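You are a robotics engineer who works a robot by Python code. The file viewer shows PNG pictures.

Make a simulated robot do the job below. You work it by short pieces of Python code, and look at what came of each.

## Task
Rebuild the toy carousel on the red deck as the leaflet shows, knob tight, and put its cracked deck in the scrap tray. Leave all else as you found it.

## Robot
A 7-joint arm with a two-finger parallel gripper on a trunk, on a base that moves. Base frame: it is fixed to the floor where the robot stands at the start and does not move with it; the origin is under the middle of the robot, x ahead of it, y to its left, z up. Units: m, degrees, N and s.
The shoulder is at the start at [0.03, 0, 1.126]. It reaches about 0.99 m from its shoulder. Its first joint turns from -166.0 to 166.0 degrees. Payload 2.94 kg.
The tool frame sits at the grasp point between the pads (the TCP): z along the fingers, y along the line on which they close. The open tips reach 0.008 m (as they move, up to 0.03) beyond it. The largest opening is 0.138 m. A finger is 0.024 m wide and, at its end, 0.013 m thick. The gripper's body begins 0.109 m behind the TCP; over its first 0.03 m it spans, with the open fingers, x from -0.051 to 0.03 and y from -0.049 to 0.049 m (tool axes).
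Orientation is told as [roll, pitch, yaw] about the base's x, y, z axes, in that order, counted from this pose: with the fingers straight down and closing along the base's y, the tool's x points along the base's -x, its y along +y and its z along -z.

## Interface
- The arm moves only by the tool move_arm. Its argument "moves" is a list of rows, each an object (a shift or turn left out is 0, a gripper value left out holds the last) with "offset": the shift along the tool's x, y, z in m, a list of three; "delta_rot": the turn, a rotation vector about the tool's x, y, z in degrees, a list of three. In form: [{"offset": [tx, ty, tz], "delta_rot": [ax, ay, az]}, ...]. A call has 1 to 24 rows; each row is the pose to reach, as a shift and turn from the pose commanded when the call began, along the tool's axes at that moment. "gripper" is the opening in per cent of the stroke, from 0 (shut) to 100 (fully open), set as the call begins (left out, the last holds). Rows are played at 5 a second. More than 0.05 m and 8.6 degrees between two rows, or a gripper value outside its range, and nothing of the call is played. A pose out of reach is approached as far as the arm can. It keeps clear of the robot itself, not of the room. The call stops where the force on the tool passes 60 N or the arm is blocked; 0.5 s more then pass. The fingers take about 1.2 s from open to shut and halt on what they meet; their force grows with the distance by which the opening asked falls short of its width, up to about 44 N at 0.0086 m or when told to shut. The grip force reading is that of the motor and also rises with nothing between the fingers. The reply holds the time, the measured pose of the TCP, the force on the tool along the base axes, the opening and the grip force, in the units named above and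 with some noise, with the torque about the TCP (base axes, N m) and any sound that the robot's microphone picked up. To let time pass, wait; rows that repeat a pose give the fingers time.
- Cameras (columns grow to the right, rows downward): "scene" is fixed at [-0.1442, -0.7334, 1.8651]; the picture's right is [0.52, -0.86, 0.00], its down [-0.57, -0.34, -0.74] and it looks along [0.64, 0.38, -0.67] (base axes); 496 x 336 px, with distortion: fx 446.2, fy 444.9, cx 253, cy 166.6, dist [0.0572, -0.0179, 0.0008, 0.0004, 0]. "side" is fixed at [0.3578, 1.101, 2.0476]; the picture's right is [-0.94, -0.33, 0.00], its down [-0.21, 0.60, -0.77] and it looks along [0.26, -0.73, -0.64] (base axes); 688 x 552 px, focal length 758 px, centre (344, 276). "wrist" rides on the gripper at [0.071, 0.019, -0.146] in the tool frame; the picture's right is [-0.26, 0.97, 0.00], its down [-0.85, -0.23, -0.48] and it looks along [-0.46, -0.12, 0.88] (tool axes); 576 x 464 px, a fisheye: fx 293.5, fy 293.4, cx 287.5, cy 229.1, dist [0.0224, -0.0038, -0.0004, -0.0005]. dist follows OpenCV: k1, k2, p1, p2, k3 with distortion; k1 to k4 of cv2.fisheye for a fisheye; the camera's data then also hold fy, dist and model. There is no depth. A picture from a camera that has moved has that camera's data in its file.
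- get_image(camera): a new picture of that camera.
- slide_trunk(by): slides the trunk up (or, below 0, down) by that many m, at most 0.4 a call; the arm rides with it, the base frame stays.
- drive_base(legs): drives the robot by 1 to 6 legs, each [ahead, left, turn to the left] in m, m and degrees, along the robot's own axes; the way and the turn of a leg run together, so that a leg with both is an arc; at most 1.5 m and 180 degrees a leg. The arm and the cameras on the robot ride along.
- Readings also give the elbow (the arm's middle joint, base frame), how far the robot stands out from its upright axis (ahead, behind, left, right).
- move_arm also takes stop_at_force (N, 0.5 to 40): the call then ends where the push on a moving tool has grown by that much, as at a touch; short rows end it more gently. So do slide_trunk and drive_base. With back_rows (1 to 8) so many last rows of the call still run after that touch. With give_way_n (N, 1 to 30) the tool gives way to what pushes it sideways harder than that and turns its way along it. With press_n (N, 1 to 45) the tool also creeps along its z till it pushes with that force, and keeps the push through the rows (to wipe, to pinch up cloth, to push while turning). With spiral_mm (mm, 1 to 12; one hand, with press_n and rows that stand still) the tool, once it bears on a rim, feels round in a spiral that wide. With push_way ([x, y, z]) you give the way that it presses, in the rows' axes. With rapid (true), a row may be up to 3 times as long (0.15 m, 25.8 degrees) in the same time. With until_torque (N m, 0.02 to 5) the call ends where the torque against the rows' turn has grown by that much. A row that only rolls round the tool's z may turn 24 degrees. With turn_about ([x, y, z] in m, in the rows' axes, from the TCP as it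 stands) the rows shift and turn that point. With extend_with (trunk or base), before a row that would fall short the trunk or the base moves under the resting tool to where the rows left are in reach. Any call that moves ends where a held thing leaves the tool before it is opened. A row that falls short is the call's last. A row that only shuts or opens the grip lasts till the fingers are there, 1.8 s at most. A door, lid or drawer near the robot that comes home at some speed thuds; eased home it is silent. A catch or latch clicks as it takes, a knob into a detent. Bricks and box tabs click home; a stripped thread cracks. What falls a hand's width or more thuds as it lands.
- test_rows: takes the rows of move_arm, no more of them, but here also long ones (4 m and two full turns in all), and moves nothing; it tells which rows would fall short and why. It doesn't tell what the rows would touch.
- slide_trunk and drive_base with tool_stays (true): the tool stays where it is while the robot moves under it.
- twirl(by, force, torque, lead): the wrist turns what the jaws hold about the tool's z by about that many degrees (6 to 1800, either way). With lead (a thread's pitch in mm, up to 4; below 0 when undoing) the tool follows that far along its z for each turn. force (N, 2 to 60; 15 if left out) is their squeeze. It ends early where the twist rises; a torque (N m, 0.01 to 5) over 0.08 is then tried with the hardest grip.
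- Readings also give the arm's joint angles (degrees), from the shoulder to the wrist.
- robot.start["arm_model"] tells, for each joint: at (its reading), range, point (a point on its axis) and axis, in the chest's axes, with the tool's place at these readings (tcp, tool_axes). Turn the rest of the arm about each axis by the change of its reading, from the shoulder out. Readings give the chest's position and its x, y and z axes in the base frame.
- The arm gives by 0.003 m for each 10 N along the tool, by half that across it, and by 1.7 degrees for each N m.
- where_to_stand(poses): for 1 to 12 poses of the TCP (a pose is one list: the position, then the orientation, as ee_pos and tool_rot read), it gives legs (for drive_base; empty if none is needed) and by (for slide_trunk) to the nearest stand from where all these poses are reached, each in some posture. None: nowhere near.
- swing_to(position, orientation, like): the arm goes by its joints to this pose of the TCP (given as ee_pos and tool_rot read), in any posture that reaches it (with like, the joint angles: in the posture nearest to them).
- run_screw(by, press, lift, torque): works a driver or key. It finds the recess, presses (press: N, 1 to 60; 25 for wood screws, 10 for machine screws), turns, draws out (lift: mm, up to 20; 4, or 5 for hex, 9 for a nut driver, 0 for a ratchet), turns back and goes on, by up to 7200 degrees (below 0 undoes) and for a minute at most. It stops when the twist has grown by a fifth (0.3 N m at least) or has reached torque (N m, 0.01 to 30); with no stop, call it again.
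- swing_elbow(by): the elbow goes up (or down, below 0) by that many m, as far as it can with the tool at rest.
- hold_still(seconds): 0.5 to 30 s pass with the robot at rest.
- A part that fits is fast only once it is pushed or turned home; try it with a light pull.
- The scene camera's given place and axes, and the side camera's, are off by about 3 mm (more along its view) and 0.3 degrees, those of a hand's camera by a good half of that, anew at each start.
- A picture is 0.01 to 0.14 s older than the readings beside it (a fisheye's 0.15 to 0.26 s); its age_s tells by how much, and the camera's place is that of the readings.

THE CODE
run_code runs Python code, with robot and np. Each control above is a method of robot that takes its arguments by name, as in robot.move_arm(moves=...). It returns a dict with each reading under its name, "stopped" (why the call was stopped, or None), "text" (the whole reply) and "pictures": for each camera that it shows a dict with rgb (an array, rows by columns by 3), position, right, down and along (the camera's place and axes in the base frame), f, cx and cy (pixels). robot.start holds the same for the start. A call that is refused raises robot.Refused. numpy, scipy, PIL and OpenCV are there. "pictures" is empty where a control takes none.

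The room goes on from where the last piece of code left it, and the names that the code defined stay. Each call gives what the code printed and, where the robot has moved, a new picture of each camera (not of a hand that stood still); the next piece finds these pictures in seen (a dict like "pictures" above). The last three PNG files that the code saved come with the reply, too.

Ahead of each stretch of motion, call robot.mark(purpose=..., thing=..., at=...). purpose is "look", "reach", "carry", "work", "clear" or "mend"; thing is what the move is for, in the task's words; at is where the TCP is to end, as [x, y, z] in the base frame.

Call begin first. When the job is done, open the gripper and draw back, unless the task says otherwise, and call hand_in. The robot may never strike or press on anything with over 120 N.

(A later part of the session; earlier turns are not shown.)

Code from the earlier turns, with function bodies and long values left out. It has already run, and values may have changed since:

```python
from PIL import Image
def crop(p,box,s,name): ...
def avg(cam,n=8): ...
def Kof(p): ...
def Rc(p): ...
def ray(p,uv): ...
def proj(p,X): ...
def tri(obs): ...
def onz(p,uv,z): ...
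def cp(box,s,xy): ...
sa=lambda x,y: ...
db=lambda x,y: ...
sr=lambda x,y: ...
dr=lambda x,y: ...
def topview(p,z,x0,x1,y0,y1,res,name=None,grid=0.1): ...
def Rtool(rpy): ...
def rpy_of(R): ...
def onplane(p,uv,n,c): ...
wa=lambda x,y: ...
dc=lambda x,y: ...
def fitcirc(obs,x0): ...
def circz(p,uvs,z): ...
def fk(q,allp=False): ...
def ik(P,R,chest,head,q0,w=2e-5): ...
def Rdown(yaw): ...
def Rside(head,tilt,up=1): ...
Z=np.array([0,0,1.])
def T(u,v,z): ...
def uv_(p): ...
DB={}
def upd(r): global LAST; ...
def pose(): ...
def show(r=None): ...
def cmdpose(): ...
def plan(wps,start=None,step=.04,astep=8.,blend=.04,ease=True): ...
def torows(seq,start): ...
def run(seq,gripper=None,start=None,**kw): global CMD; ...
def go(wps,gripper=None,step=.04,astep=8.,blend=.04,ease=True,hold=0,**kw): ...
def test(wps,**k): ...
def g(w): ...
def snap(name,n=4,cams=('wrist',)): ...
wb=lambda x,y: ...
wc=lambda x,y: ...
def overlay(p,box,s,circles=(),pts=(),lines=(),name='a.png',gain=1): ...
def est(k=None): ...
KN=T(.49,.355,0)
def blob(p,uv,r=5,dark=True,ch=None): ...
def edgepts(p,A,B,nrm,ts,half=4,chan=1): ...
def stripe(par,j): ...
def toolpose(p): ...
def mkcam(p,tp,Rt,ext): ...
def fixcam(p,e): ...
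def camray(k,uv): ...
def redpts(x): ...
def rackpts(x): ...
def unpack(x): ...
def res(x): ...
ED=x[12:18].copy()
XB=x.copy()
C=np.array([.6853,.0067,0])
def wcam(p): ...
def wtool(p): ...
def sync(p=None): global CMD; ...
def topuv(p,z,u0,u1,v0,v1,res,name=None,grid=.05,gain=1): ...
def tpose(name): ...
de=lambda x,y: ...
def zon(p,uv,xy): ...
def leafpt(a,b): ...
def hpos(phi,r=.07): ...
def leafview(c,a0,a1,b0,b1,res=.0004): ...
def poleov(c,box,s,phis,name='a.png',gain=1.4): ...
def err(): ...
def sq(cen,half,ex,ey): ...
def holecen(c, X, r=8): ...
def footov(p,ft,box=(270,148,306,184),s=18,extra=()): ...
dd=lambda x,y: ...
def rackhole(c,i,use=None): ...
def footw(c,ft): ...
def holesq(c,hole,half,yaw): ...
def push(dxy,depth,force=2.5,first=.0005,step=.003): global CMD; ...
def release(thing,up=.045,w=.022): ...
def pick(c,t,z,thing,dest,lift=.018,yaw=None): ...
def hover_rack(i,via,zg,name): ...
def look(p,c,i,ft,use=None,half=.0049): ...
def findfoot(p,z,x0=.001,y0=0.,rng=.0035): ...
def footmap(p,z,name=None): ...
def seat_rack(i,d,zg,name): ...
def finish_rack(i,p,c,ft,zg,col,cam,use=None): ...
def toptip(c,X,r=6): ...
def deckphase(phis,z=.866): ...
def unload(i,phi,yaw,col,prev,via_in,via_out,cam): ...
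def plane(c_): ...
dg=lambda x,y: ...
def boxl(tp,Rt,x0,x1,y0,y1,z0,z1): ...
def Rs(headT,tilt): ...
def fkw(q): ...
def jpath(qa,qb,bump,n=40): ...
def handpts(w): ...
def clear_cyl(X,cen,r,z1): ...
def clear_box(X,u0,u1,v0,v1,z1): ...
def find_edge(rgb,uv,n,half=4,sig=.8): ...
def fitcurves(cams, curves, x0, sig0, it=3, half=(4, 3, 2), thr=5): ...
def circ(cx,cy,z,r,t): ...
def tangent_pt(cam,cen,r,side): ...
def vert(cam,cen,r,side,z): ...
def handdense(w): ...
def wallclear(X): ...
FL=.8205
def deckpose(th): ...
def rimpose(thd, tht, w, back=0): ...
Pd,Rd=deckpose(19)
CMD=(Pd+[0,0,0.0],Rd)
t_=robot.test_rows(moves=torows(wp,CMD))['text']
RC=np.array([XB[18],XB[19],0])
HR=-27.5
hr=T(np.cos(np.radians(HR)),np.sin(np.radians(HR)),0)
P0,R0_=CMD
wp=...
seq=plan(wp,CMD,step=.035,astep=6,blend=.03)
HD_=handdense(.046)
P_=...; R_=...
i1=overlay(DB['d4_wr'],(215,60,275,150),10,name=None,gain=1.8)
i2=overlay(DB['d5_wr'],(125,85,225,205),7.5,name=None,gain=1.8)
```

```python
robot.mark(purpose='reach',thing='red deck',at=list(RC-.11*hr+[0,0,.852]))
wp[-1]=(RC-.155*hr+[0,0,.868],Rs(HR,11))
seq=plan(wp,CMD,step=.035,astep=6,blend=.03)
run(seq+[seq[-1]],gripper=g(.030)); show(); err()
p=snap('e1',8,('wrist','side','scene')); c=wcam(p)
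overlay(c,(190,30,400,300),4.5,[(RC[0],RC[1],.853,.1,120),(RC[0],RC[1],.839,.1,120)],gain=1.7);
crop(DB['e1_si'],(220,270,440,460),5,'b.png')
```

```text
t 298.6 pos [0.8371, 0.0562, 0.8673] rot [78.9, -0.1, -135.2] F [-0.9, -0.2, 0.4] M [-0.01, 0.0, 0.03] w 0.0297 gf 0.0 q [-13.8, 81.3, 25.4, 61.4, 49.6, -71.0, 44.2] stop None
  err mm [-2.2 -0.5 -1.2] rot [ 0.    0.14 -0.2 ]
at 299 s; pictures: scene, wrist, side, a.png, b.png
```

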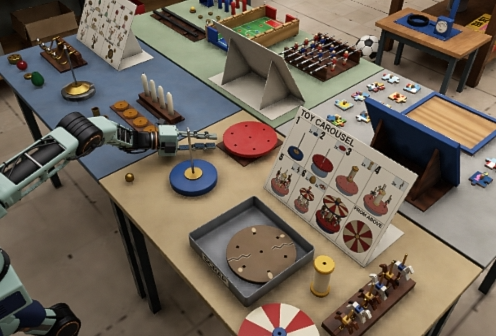

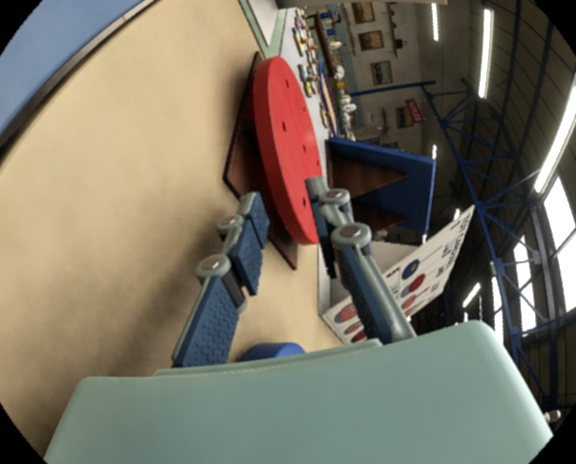

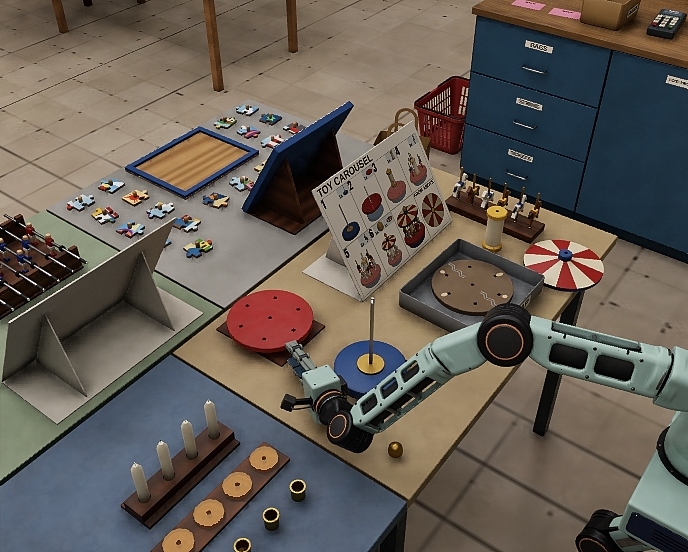

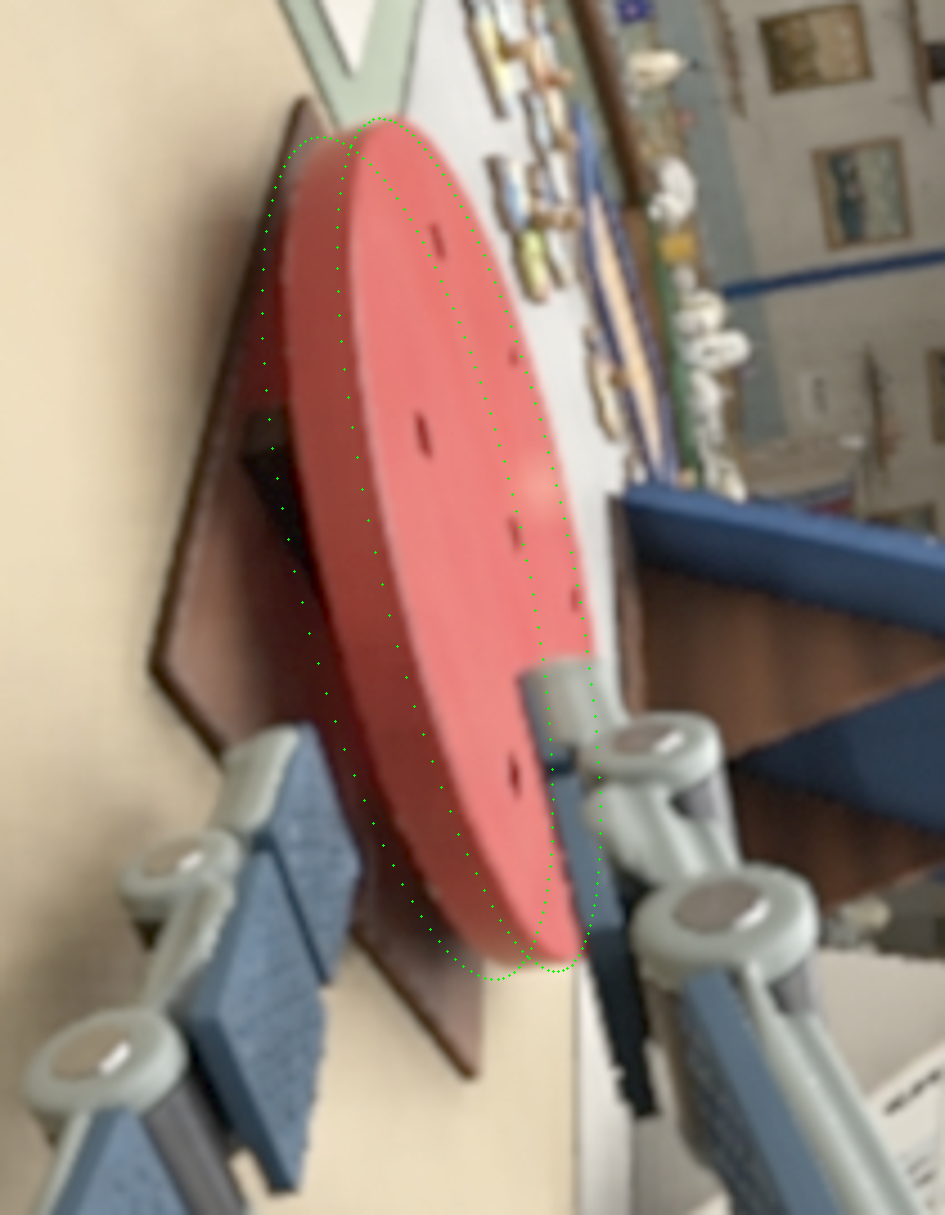

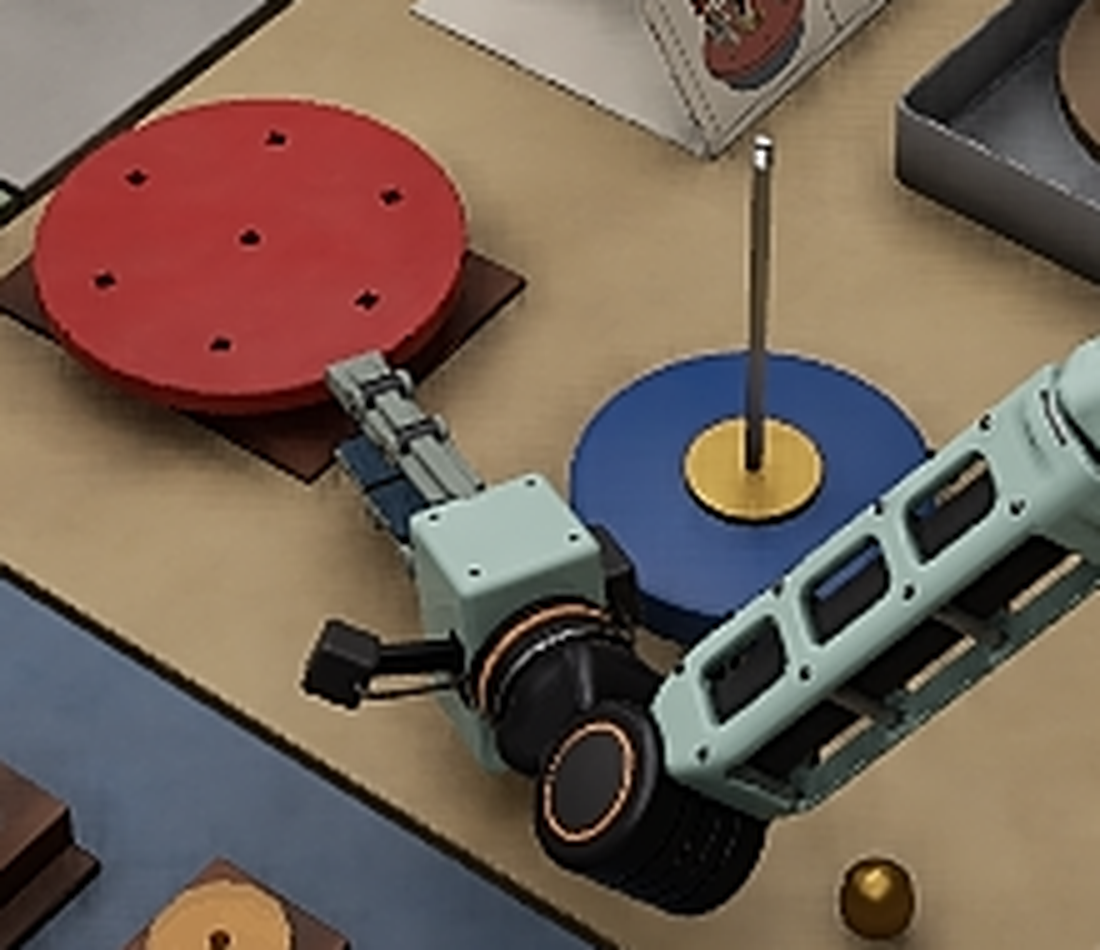

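```python
a0=np.degrees(np.arctan2(*(c['position'][:2]-RC[:2])[::-1])); print(a0,uv_(c['tp']))
cur=[('w',lambda x,t:circ(x[0],x[1],x[2],.1,t),a0+np.arange(-55,56,4)),
     ('w',lambda x,t:circ(x[0],x[1],x[2]-x[3],.1,t),a0+np.arange(-50,56,4)),
     ('w',lambda x,t:circ(x[0],x[1],x[2],.1,t),a0+np.arange(-165,-75,6)),
     ('w',lambda x,t:vert(c,x[:2],.1,1,x[2]-t*.012),[.2,.4,.6]),('w',lambda x,t:vert(c,x[:2],.1,-1,x[2]-t*.012),[.2,.4,.6])]
x,sd,M,rms=fitcurves({'w':c},cur,[RC[0]+.002,RC[1],.8552,.0135],np.array([.005,.005,.005,.002]),half=(3,2.5,2),thr=3); print(x,sd,rms,len(M),uv_(np.r_[x[:2],0]))
XR=x.copy()
we=lambda x,y:cp((190,30),4.5,(x,y)); ds=lambda x,y:cp((220,270),5,(x,y)); sc_=fixcam(DB['e1_si'],ED)
print('mat corner top',tri([(c,we(166,660)),(sc_,ds(310,478))]),'bottom',tri([(c,we(149,668)),(sc_,ds(310,485))]))
print('mat corner2 top',tri([(c,we(478,1072)),(sc_,ds(524,281))]))
for z in(.821,.823): print('batten foot',uv_(onz(c,we(243,455),z)),uv_(onz(c,we(305,560),z)))
mc=onz(sc_,ds(310,478),.822); print(zon(c,we(166,660),mc),zon(c,we(149,668),mc))
overlay(c,(210,40,340,280),5,[(x[0],x[1],x[2],.1,120),(x[0],x[1],x[2]-x[3],.1,120)],gain=2.2);
```

```text
121.38643914245417 [0.7824 0.3054 0.8675]
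[ 0.9512 -0.0552  0.855   0.0125] [0.0002 0.0003 0.0001 0.0001] 0.7453621179925404 76 [0.9237 0.2334 0.    ]
mat corner top (array([0.8736, 0.0575, 0.8298]), [0.7, 0.7]) bottom (array([0.8723, 0.0596, 0.8281]), [0.3, 0.3])
mat corner2 top (array([ 0.8319, -0.0956,  0.8262]), [2.0, 2.0])
batten foot [0.8899 0.2975 0.821 ] [0.891  0.2671 0.821 ]
batten foot [0.8857 0.3004 0.823 ] [0.8868 0.2707 0.823 ]
(np.float64(0.8259223557132324), np.float64(0.0018622058464306233)) (np.float64(0.8228451939033811), np.float64(0.001283404877887776))
at 299 s; pictures: a.png
```

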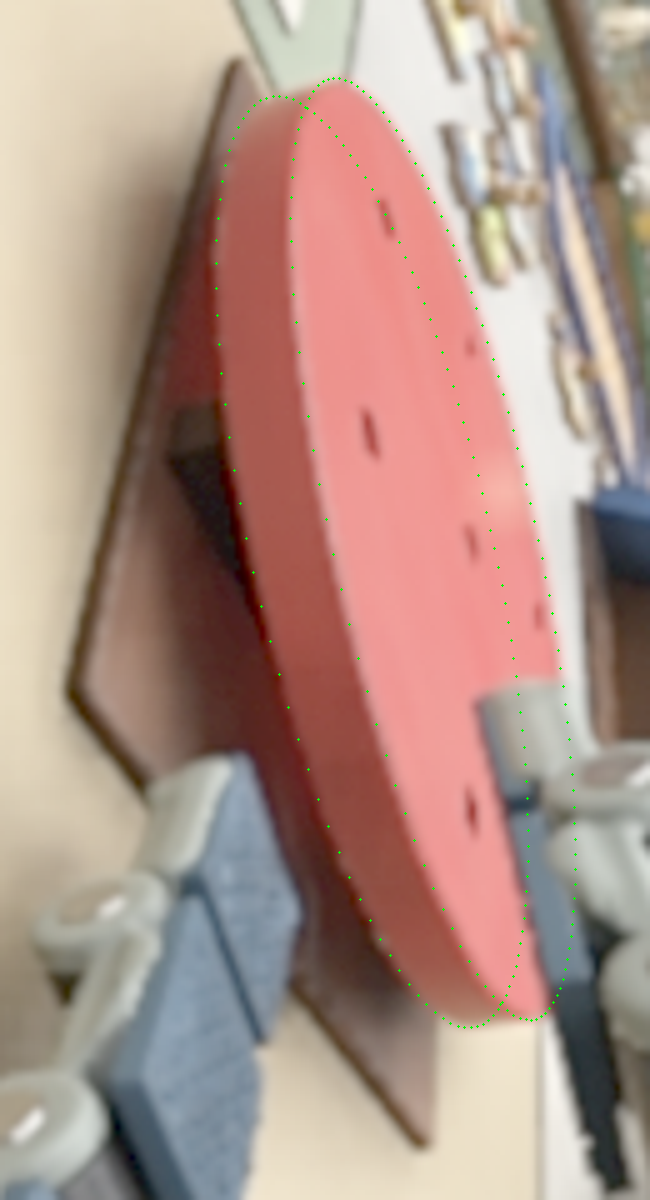

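```python
ims=[topuv(wcam(DB[k]),.823,.79,.86,.27,.34,.0002,grid=.01,gain=1.3) for k in('h0a_wr','c2_wr','e1_wr')]
ims2=[topuv(wcam(DB[k]),.826,.79,.86,.27,.34,.0002,grid=.01,gain=1.3) for k in('h0a_wr','c2_wr','e1_wr')]
Image.fromarray(np.vstack([np.hstack(ims),np.hstack(ims2)])).save('a.png')
```

```text
at 299 s; pictures: a.png
```

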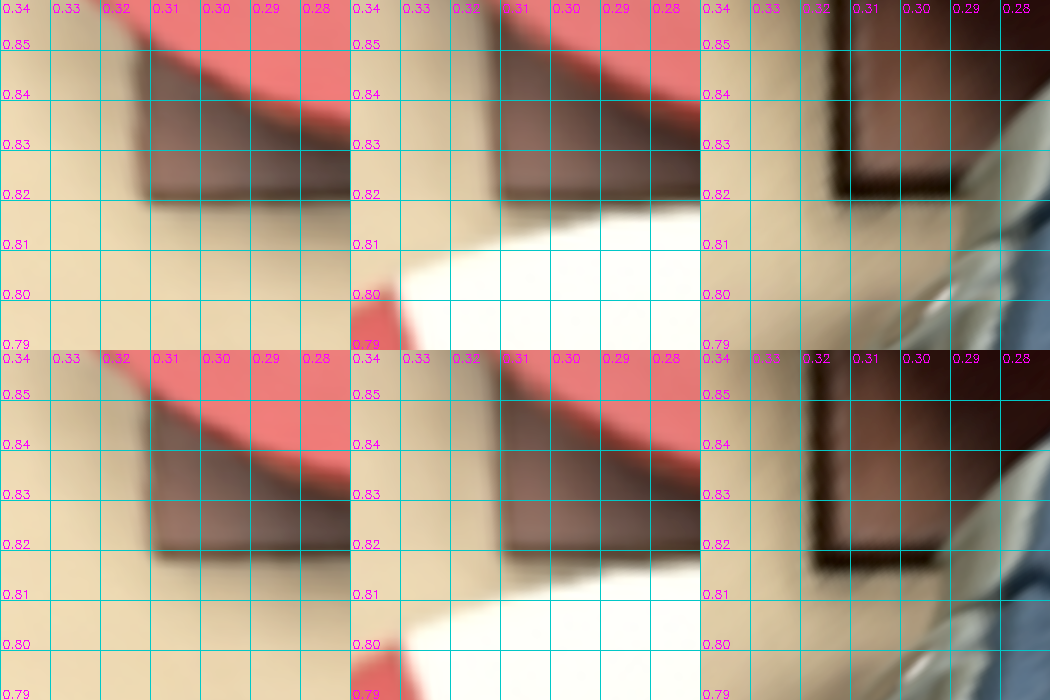

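```python
HR=-26; hr=T(np.cos(np.radians(HR)),np.sin(np.radians(HR)),0); RC2=np.array([XR[0],XR[1],0])
Pin=RC2-.1105*hr+[0,0,.8584]; Rin=Rs(HR,12)
Pen=Pin-.021*hr+[0,0,.0022]
go([(Pen,Rin)],step=.008,astep=1,hold=1); err()
p=snap('e2',8); c=wcam(p); print(uv_(c['tp']),uv_(Pen))
def fitred(c,x0):
    a0=np.degrees(np.arctan2(*(c['position'][:2]-x0[:2])[::-1]))
    cur=[('w',lambda x,t:circ(x[0],x[1],x[2],.1,t),a0+np.arange(-55,40,4)),
     ('w',lambda x,t:circ(x[0],x[1],x[2]-x[3],.1,t),a0+np.arange(-50,56,4)),
     ('w',lambda x,t:circ(x[0],x[1],x[2],.1,t),a0+np.arange(-165,-75,6)),
     ('w',lambda x,t:vert(c,x[:2],.1,1,x[2]-t*.012),[.4,.6]),('w',lambda x,t:vert(c,x[:2],.1,-1,x[2]-t*.012),[.2,.4,.6])]
    return fitcurves({'w':c},cur,x0,np.array([.003,.003,.003,.0005]),half=(3,2.5,2),thr=3)
x,sd,M,rms=fitred(c,XR); print(x,sd,rms)
print('pad tip z',(c['tp']+c['Rt']@[0,-.0149,.0305])[2],'outer',(c['tp']+c['Rt']@[0,-.0272,.0275])[2])
overlay(c,(200,120,340,290),6,[(x[0],x[1],x[2],.1,120),(x[0],x[1],x[2]-x[3],.1,120)],[c['tp']+c['Rt']@a for a in([.012,-.0149,.0305],[.012,-.0272,.0275],[.013,-.0355,-.005])],gain=2.0);
```

```text
t 300.1 pos [0.855, 0.0356, 0.8604] rot [78.2, 0.2, -133.5] F [0.6, -0.7, 0.4] M [-0.01, -0.01, -0.01] w 0.0297 gf 0.0 q [-12.3, 82.7, 24.7, 57.9, 48.0, -66.1, 43.4] stop None
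  err mm [-0.6  0.4 -0.1] rot [ 0.01 -0.28 -0.  ]
[0.8049 0.2907 0.8608] [0.8056 0.2911 0.8606]
[ 0.9511 -0.0548  0.8542  0.0127] [0.0002 0.0003 0.0001 0.0001] 1.1363572814095635
pad tip z 0.8399863333320258 outer 0.8285649921584815
at 300 s; pictures: scene, wrist, side, a.png
```

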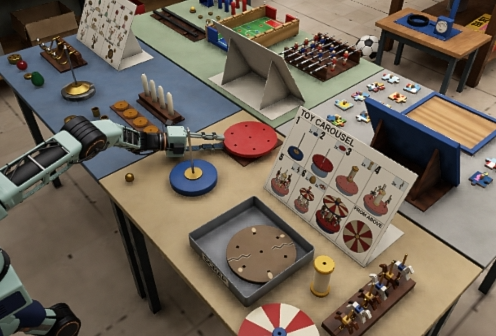

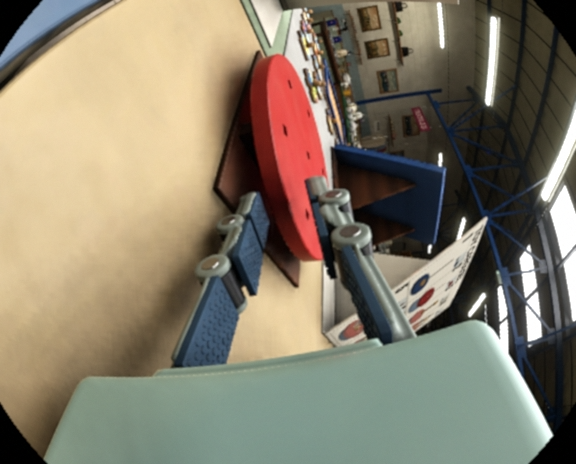

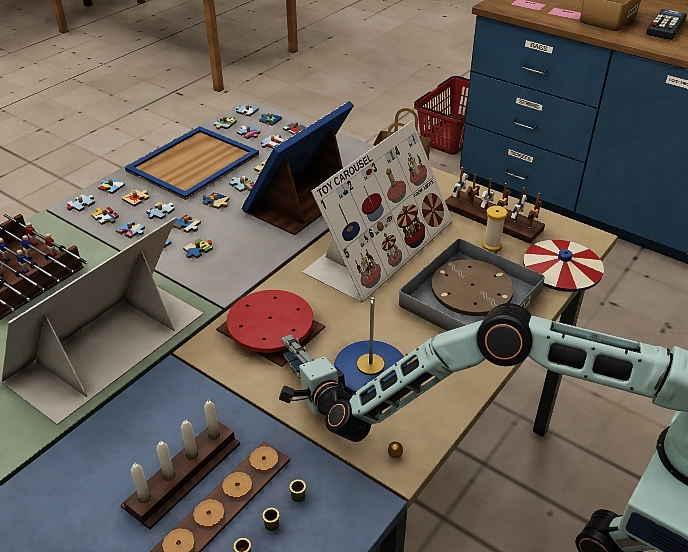

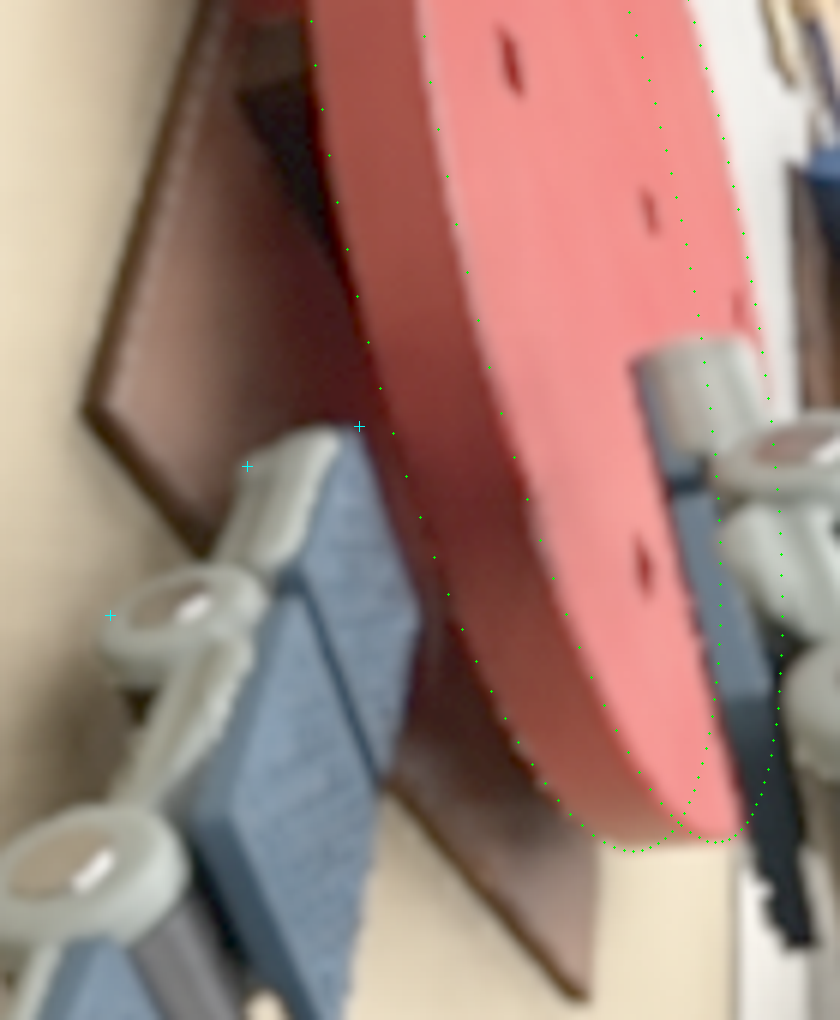

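```python
Pin2=CMD[0]+.0215*hr-[0,0,.0032]
r=go([(CMD[0]+.004*hr-[0,0,.0016],None),(Pin2,None)],step=.004,blend=0,ease=False,stop_at_force=3,hold=1)
if CMD is not None: err()
p=snap('e3',8); c=wcam(p); print(uv_(c['tp']))
x,sd,M,rms=fitred(c,x); print(x,sd,rms,'r tcp',np.linalg.norm(x[:2]-c['tp'][:2]), 'lateral',(np.r_[x[:2],0]-c['tp'])@c['Rt'][:,0])
overlay(c,(200,120,340,290),6,[(x[0],x[1],x[2],.1,120),(x[0],x[1],x[2]-x[3],.1,120)],gain=2.0);
```

```text
t 302.1 pos [0.8692, 0.021, 0.8588] rot [78.3, 0.1, -133.4] F [0.2, -0.9, 0.6] M [-0.04, -0.06, -0.02] w 0.0297 gf 0.1 q [-12.1, 85.0, 24.5, 52.3, 48.2, -63.1, 41.1] stop stopped in row 7: the force on the tool changed by as much as was asked; the commanded pose now lies on the row's line, as far along as the tool got
    ["stopped in row 7: the force on the tool changed by as much as was asked; the commanded pose now lies on the row's line, as far along as the tool got"]
[0.823  0.2816 0.8589]
[ 0.9508 -0.0557  0.8539  0.0127] [0.0002 0.0002 0.0001 0.0001] 1.1615740782816237 r tcp 0.1117700683781534 lateral -0.0011393310240562092
at 302 s; pictures: scene, wrist, side, a.png
```

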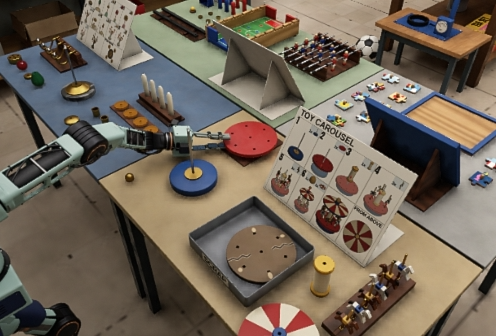

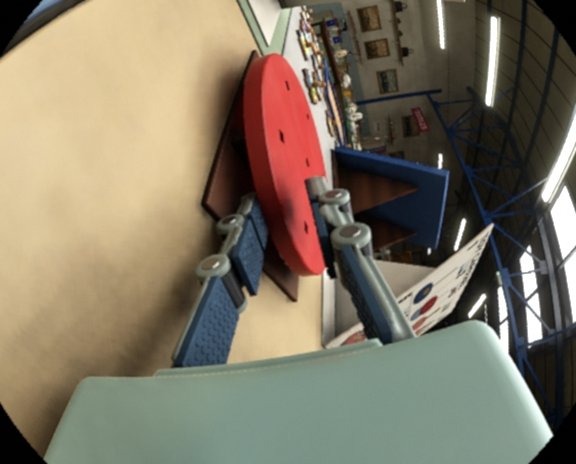

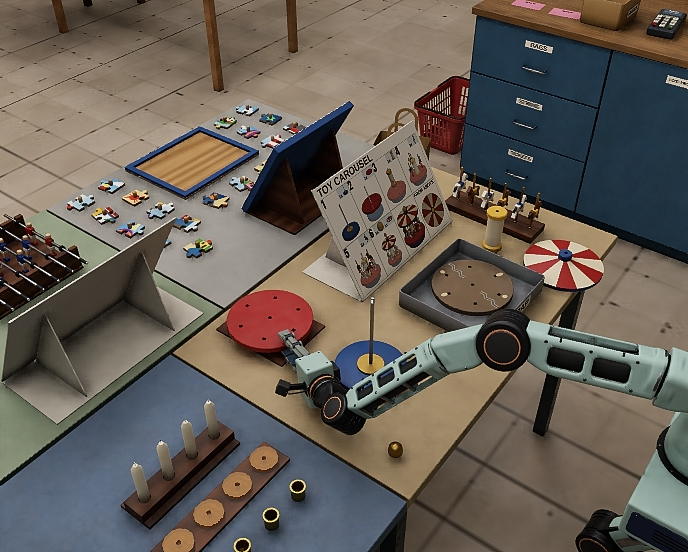

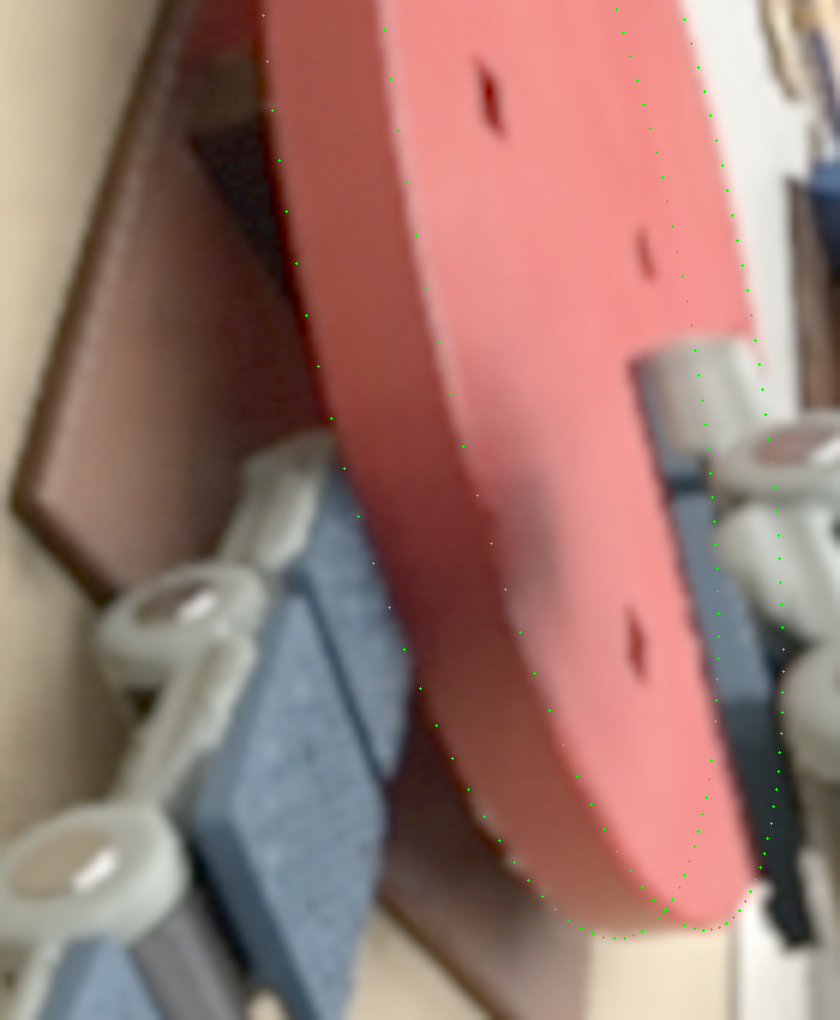

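```python
RC3=np.array([x[0],x[1],0]); Rin=Rs(HR,12)
lat=np.cross(Z,hr); base_=c['tp'].copy(); base_[2]=0
off=base_+.1118*hr     # deck centre on the hand's line
CMD=(np.r_[c['tp'][:2],.8586],Rin)
go([(off-.1106*hr+[0,0,.8594],Rs(HR,11)),(off-.1118*hr+[0,0,.8637],Rs(HR,6))],step=.003,astep=2,blend=0,ease=False)
run([CMD],gripper=0); show()
p=snap('e4',4)
robot.mark(purpose='carry',thing='red deck',at=list(T(.5415,.2135,.866)))
r=go([(off-.1118*hr+[0,0,.895],Rs(HR,0))],step=.007,astep=2,hold=2)
p2=snap('e5',8,('wrist','side'))
i1=overlay(DB['d5_wr'],(200,40,360,300),2.8,name=None,gain=1.5); i2=overlay(p,(200,40,360,300),2.8,name=None,gain=1.5);i3=overlay(p2,(200,40,360,300),2.8,name=None,gain=1.5)
Image.fromarray(np.hstack([i1,i2,i3])).save('a.png'); crop(DB['e5_si'],(210,260,420,440),5,'b.png')
```

```text
t 303.3 pos [0.8701, 0.0213, 0.8635] rot [84.0, 0.2, -133.5] F [-1.0, 0.3, -1.3] M [0.02, 0.05, 0.0] w 0.03 gf 0.5 q [-13.7, 87.3, 22.0, 50.3, 44.7, -66.4, 44.8] stop None
t 304.0 pos [0.87, 0.0212, 0.863] rot [84.3, -0.1, -133.6] F [1.4, 0.7, -0.6] M [-0.13, 0.0, 0.04] w 0.0139 gf 44.0 q [-13.8, 87.6, 21.8, 50.0, 44.5, -66.6, 44.8] stop None
    ['mean force: [0.39, -0.27, -0.22]']
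t 305.7 pos [0.8696, 0.0221, 0.8965] rot [90.2, 0.1, -133.5] F [-0.1, 0.5, -3.4] M [0.2, 0.21, -0.02] w 0.0139 gf 44.1 q [-14.7, 86.7, 19.9, 50.6, 42.1, -70.6, 47.1] stop None
    ['mean force: [-0.16, -0.37, -2.12]']
at 306 s; pictures: scene, wrist, side, a.png, b.png
```

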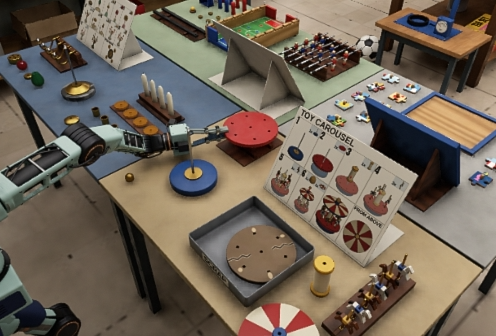

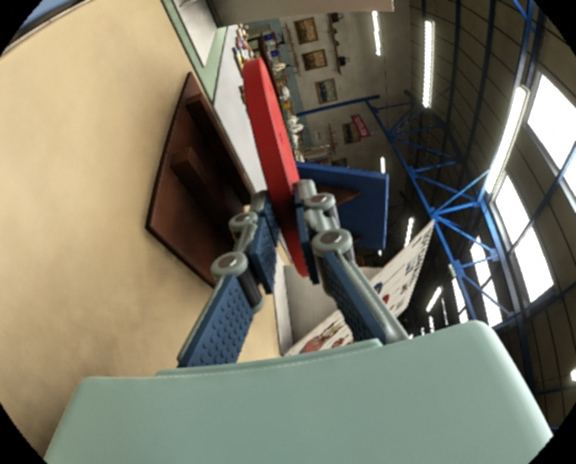

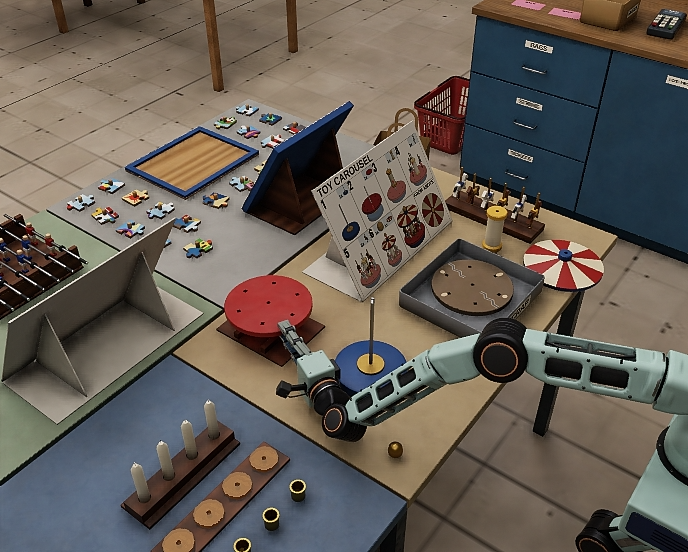

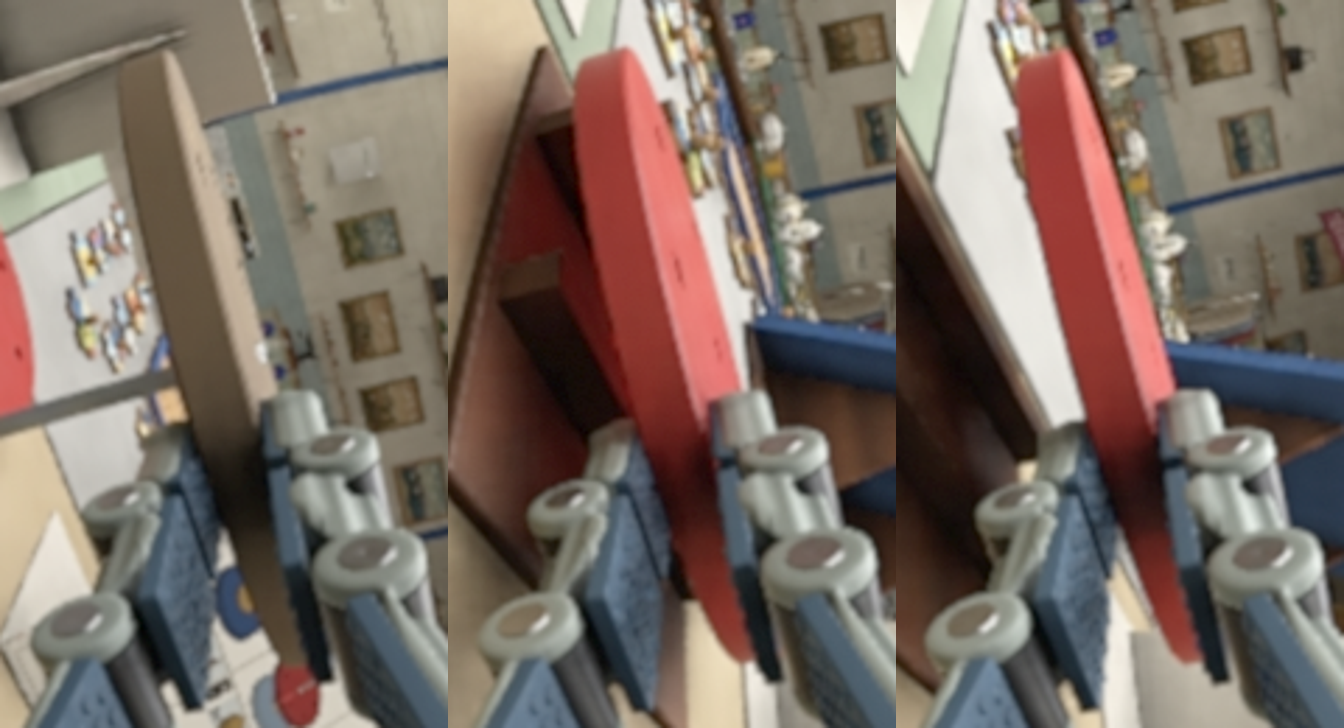

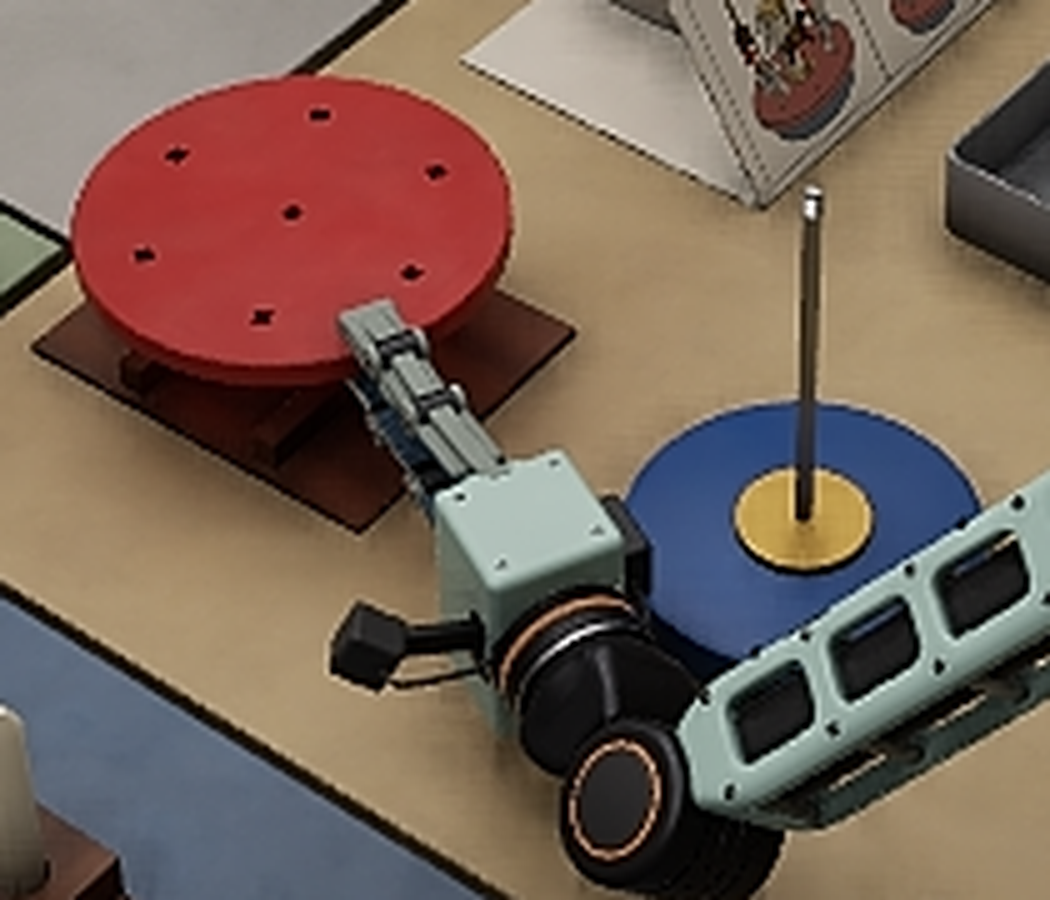

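```python
P0=CMD[0]
wp=[(P0+[0,0,.10]-.01*hr,None),(np.r_[(P0-.07*hr)[:2],1.088],None),(T(.62,.29,1.088),Rs(-14,-.3)),(T(.5415,.2135,1.085),Rs(0,-.3)),(T(.5415,.2135,1.066),Rs(0,-.3))]
seq=plan(wp,CMD,step=.03,astep=5,blend=.02); HD_=handdense(.014)
disc=np.array([[rr*np.cos(a),-.008,.1115+rr*np.sin(a)] for a in np.linspace(0,6.28,60) for rr in np.linspace(0,.1,12)])
cl=[(clear_cyl(P_+HD_@R_.T,C,.004,1.043),clear_cyl(P_+disc@R_.T,C,.004,1.043)) for P_,R_ in seq]; print(np.array(cl).round(3).T)
t_=robot.test_rows(moves=torows(seq,CMD))['text']; print(t_)
if t_.startswith('every') and np.min(cl)>.012:
    run(seq); show()
    go([(T(.5415,.2135,1.0555),None)],step=.004,hold=1); err()
    p=snap('f1',10,('wrist','side','scene')); c=wcam(p); print(uv_(c['tp']))
    i1=overlay(DB['d5_wr'],(200,40,360,300),4,name=None,gain=1.5); i2=overlay(p,(200,40,360,300),4,name=None,gain=1.5)
    Image.fromarray(np.hstack([i1,i2])).save('a.png'); crop(DB['f1_si'],(310,240,500,410),6,'b.png')
```

```text
[[0.102 0.102 0.102 0.102 0.103 0.105 0.109 0.114 0.103 0.087 0.074 0.064 0.058 0.05  0.052 0.066 0.079 0.078]
 [0.167 0.165 0.163 0.16  0.149 0.136 0.124 0.115 0.093 0.071 0.051 0.039 0.037 0.037 0.036 0.035 0.028 0.016]]
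every row is in reach
t 309.9 pos [0.5806, 0.0423, 1.062] rot [90.2, 0.1, -107.3] F [-0.4, -0.4, -1.7] M [0.07, 0.3, 0.02] w 0.0139 gf 43.3 q [5.1, 34.6, 19.6, 144.4, 11.2, -89.9, 78.8] stop None
t 310.9 pos [0.5799, 0.0425, 1.0533] rot [90.2, 0.1, -107.3] F [-0.2, -0.1, -2.4] M [0.1, 0.25, 0.04] w 0.0139 gf 44.1 q [4.9, 36.7, 19.1, 144.1, 10.6, -91.7, 78.9] stop None
  err mm [-0.6  1.4 -2.3] rot [0.13 0.07 0.2 ]
[0.5407 0.2141 1.0534]
at 311 s; pictures: scene, wrist, side, a.png, b.png
```

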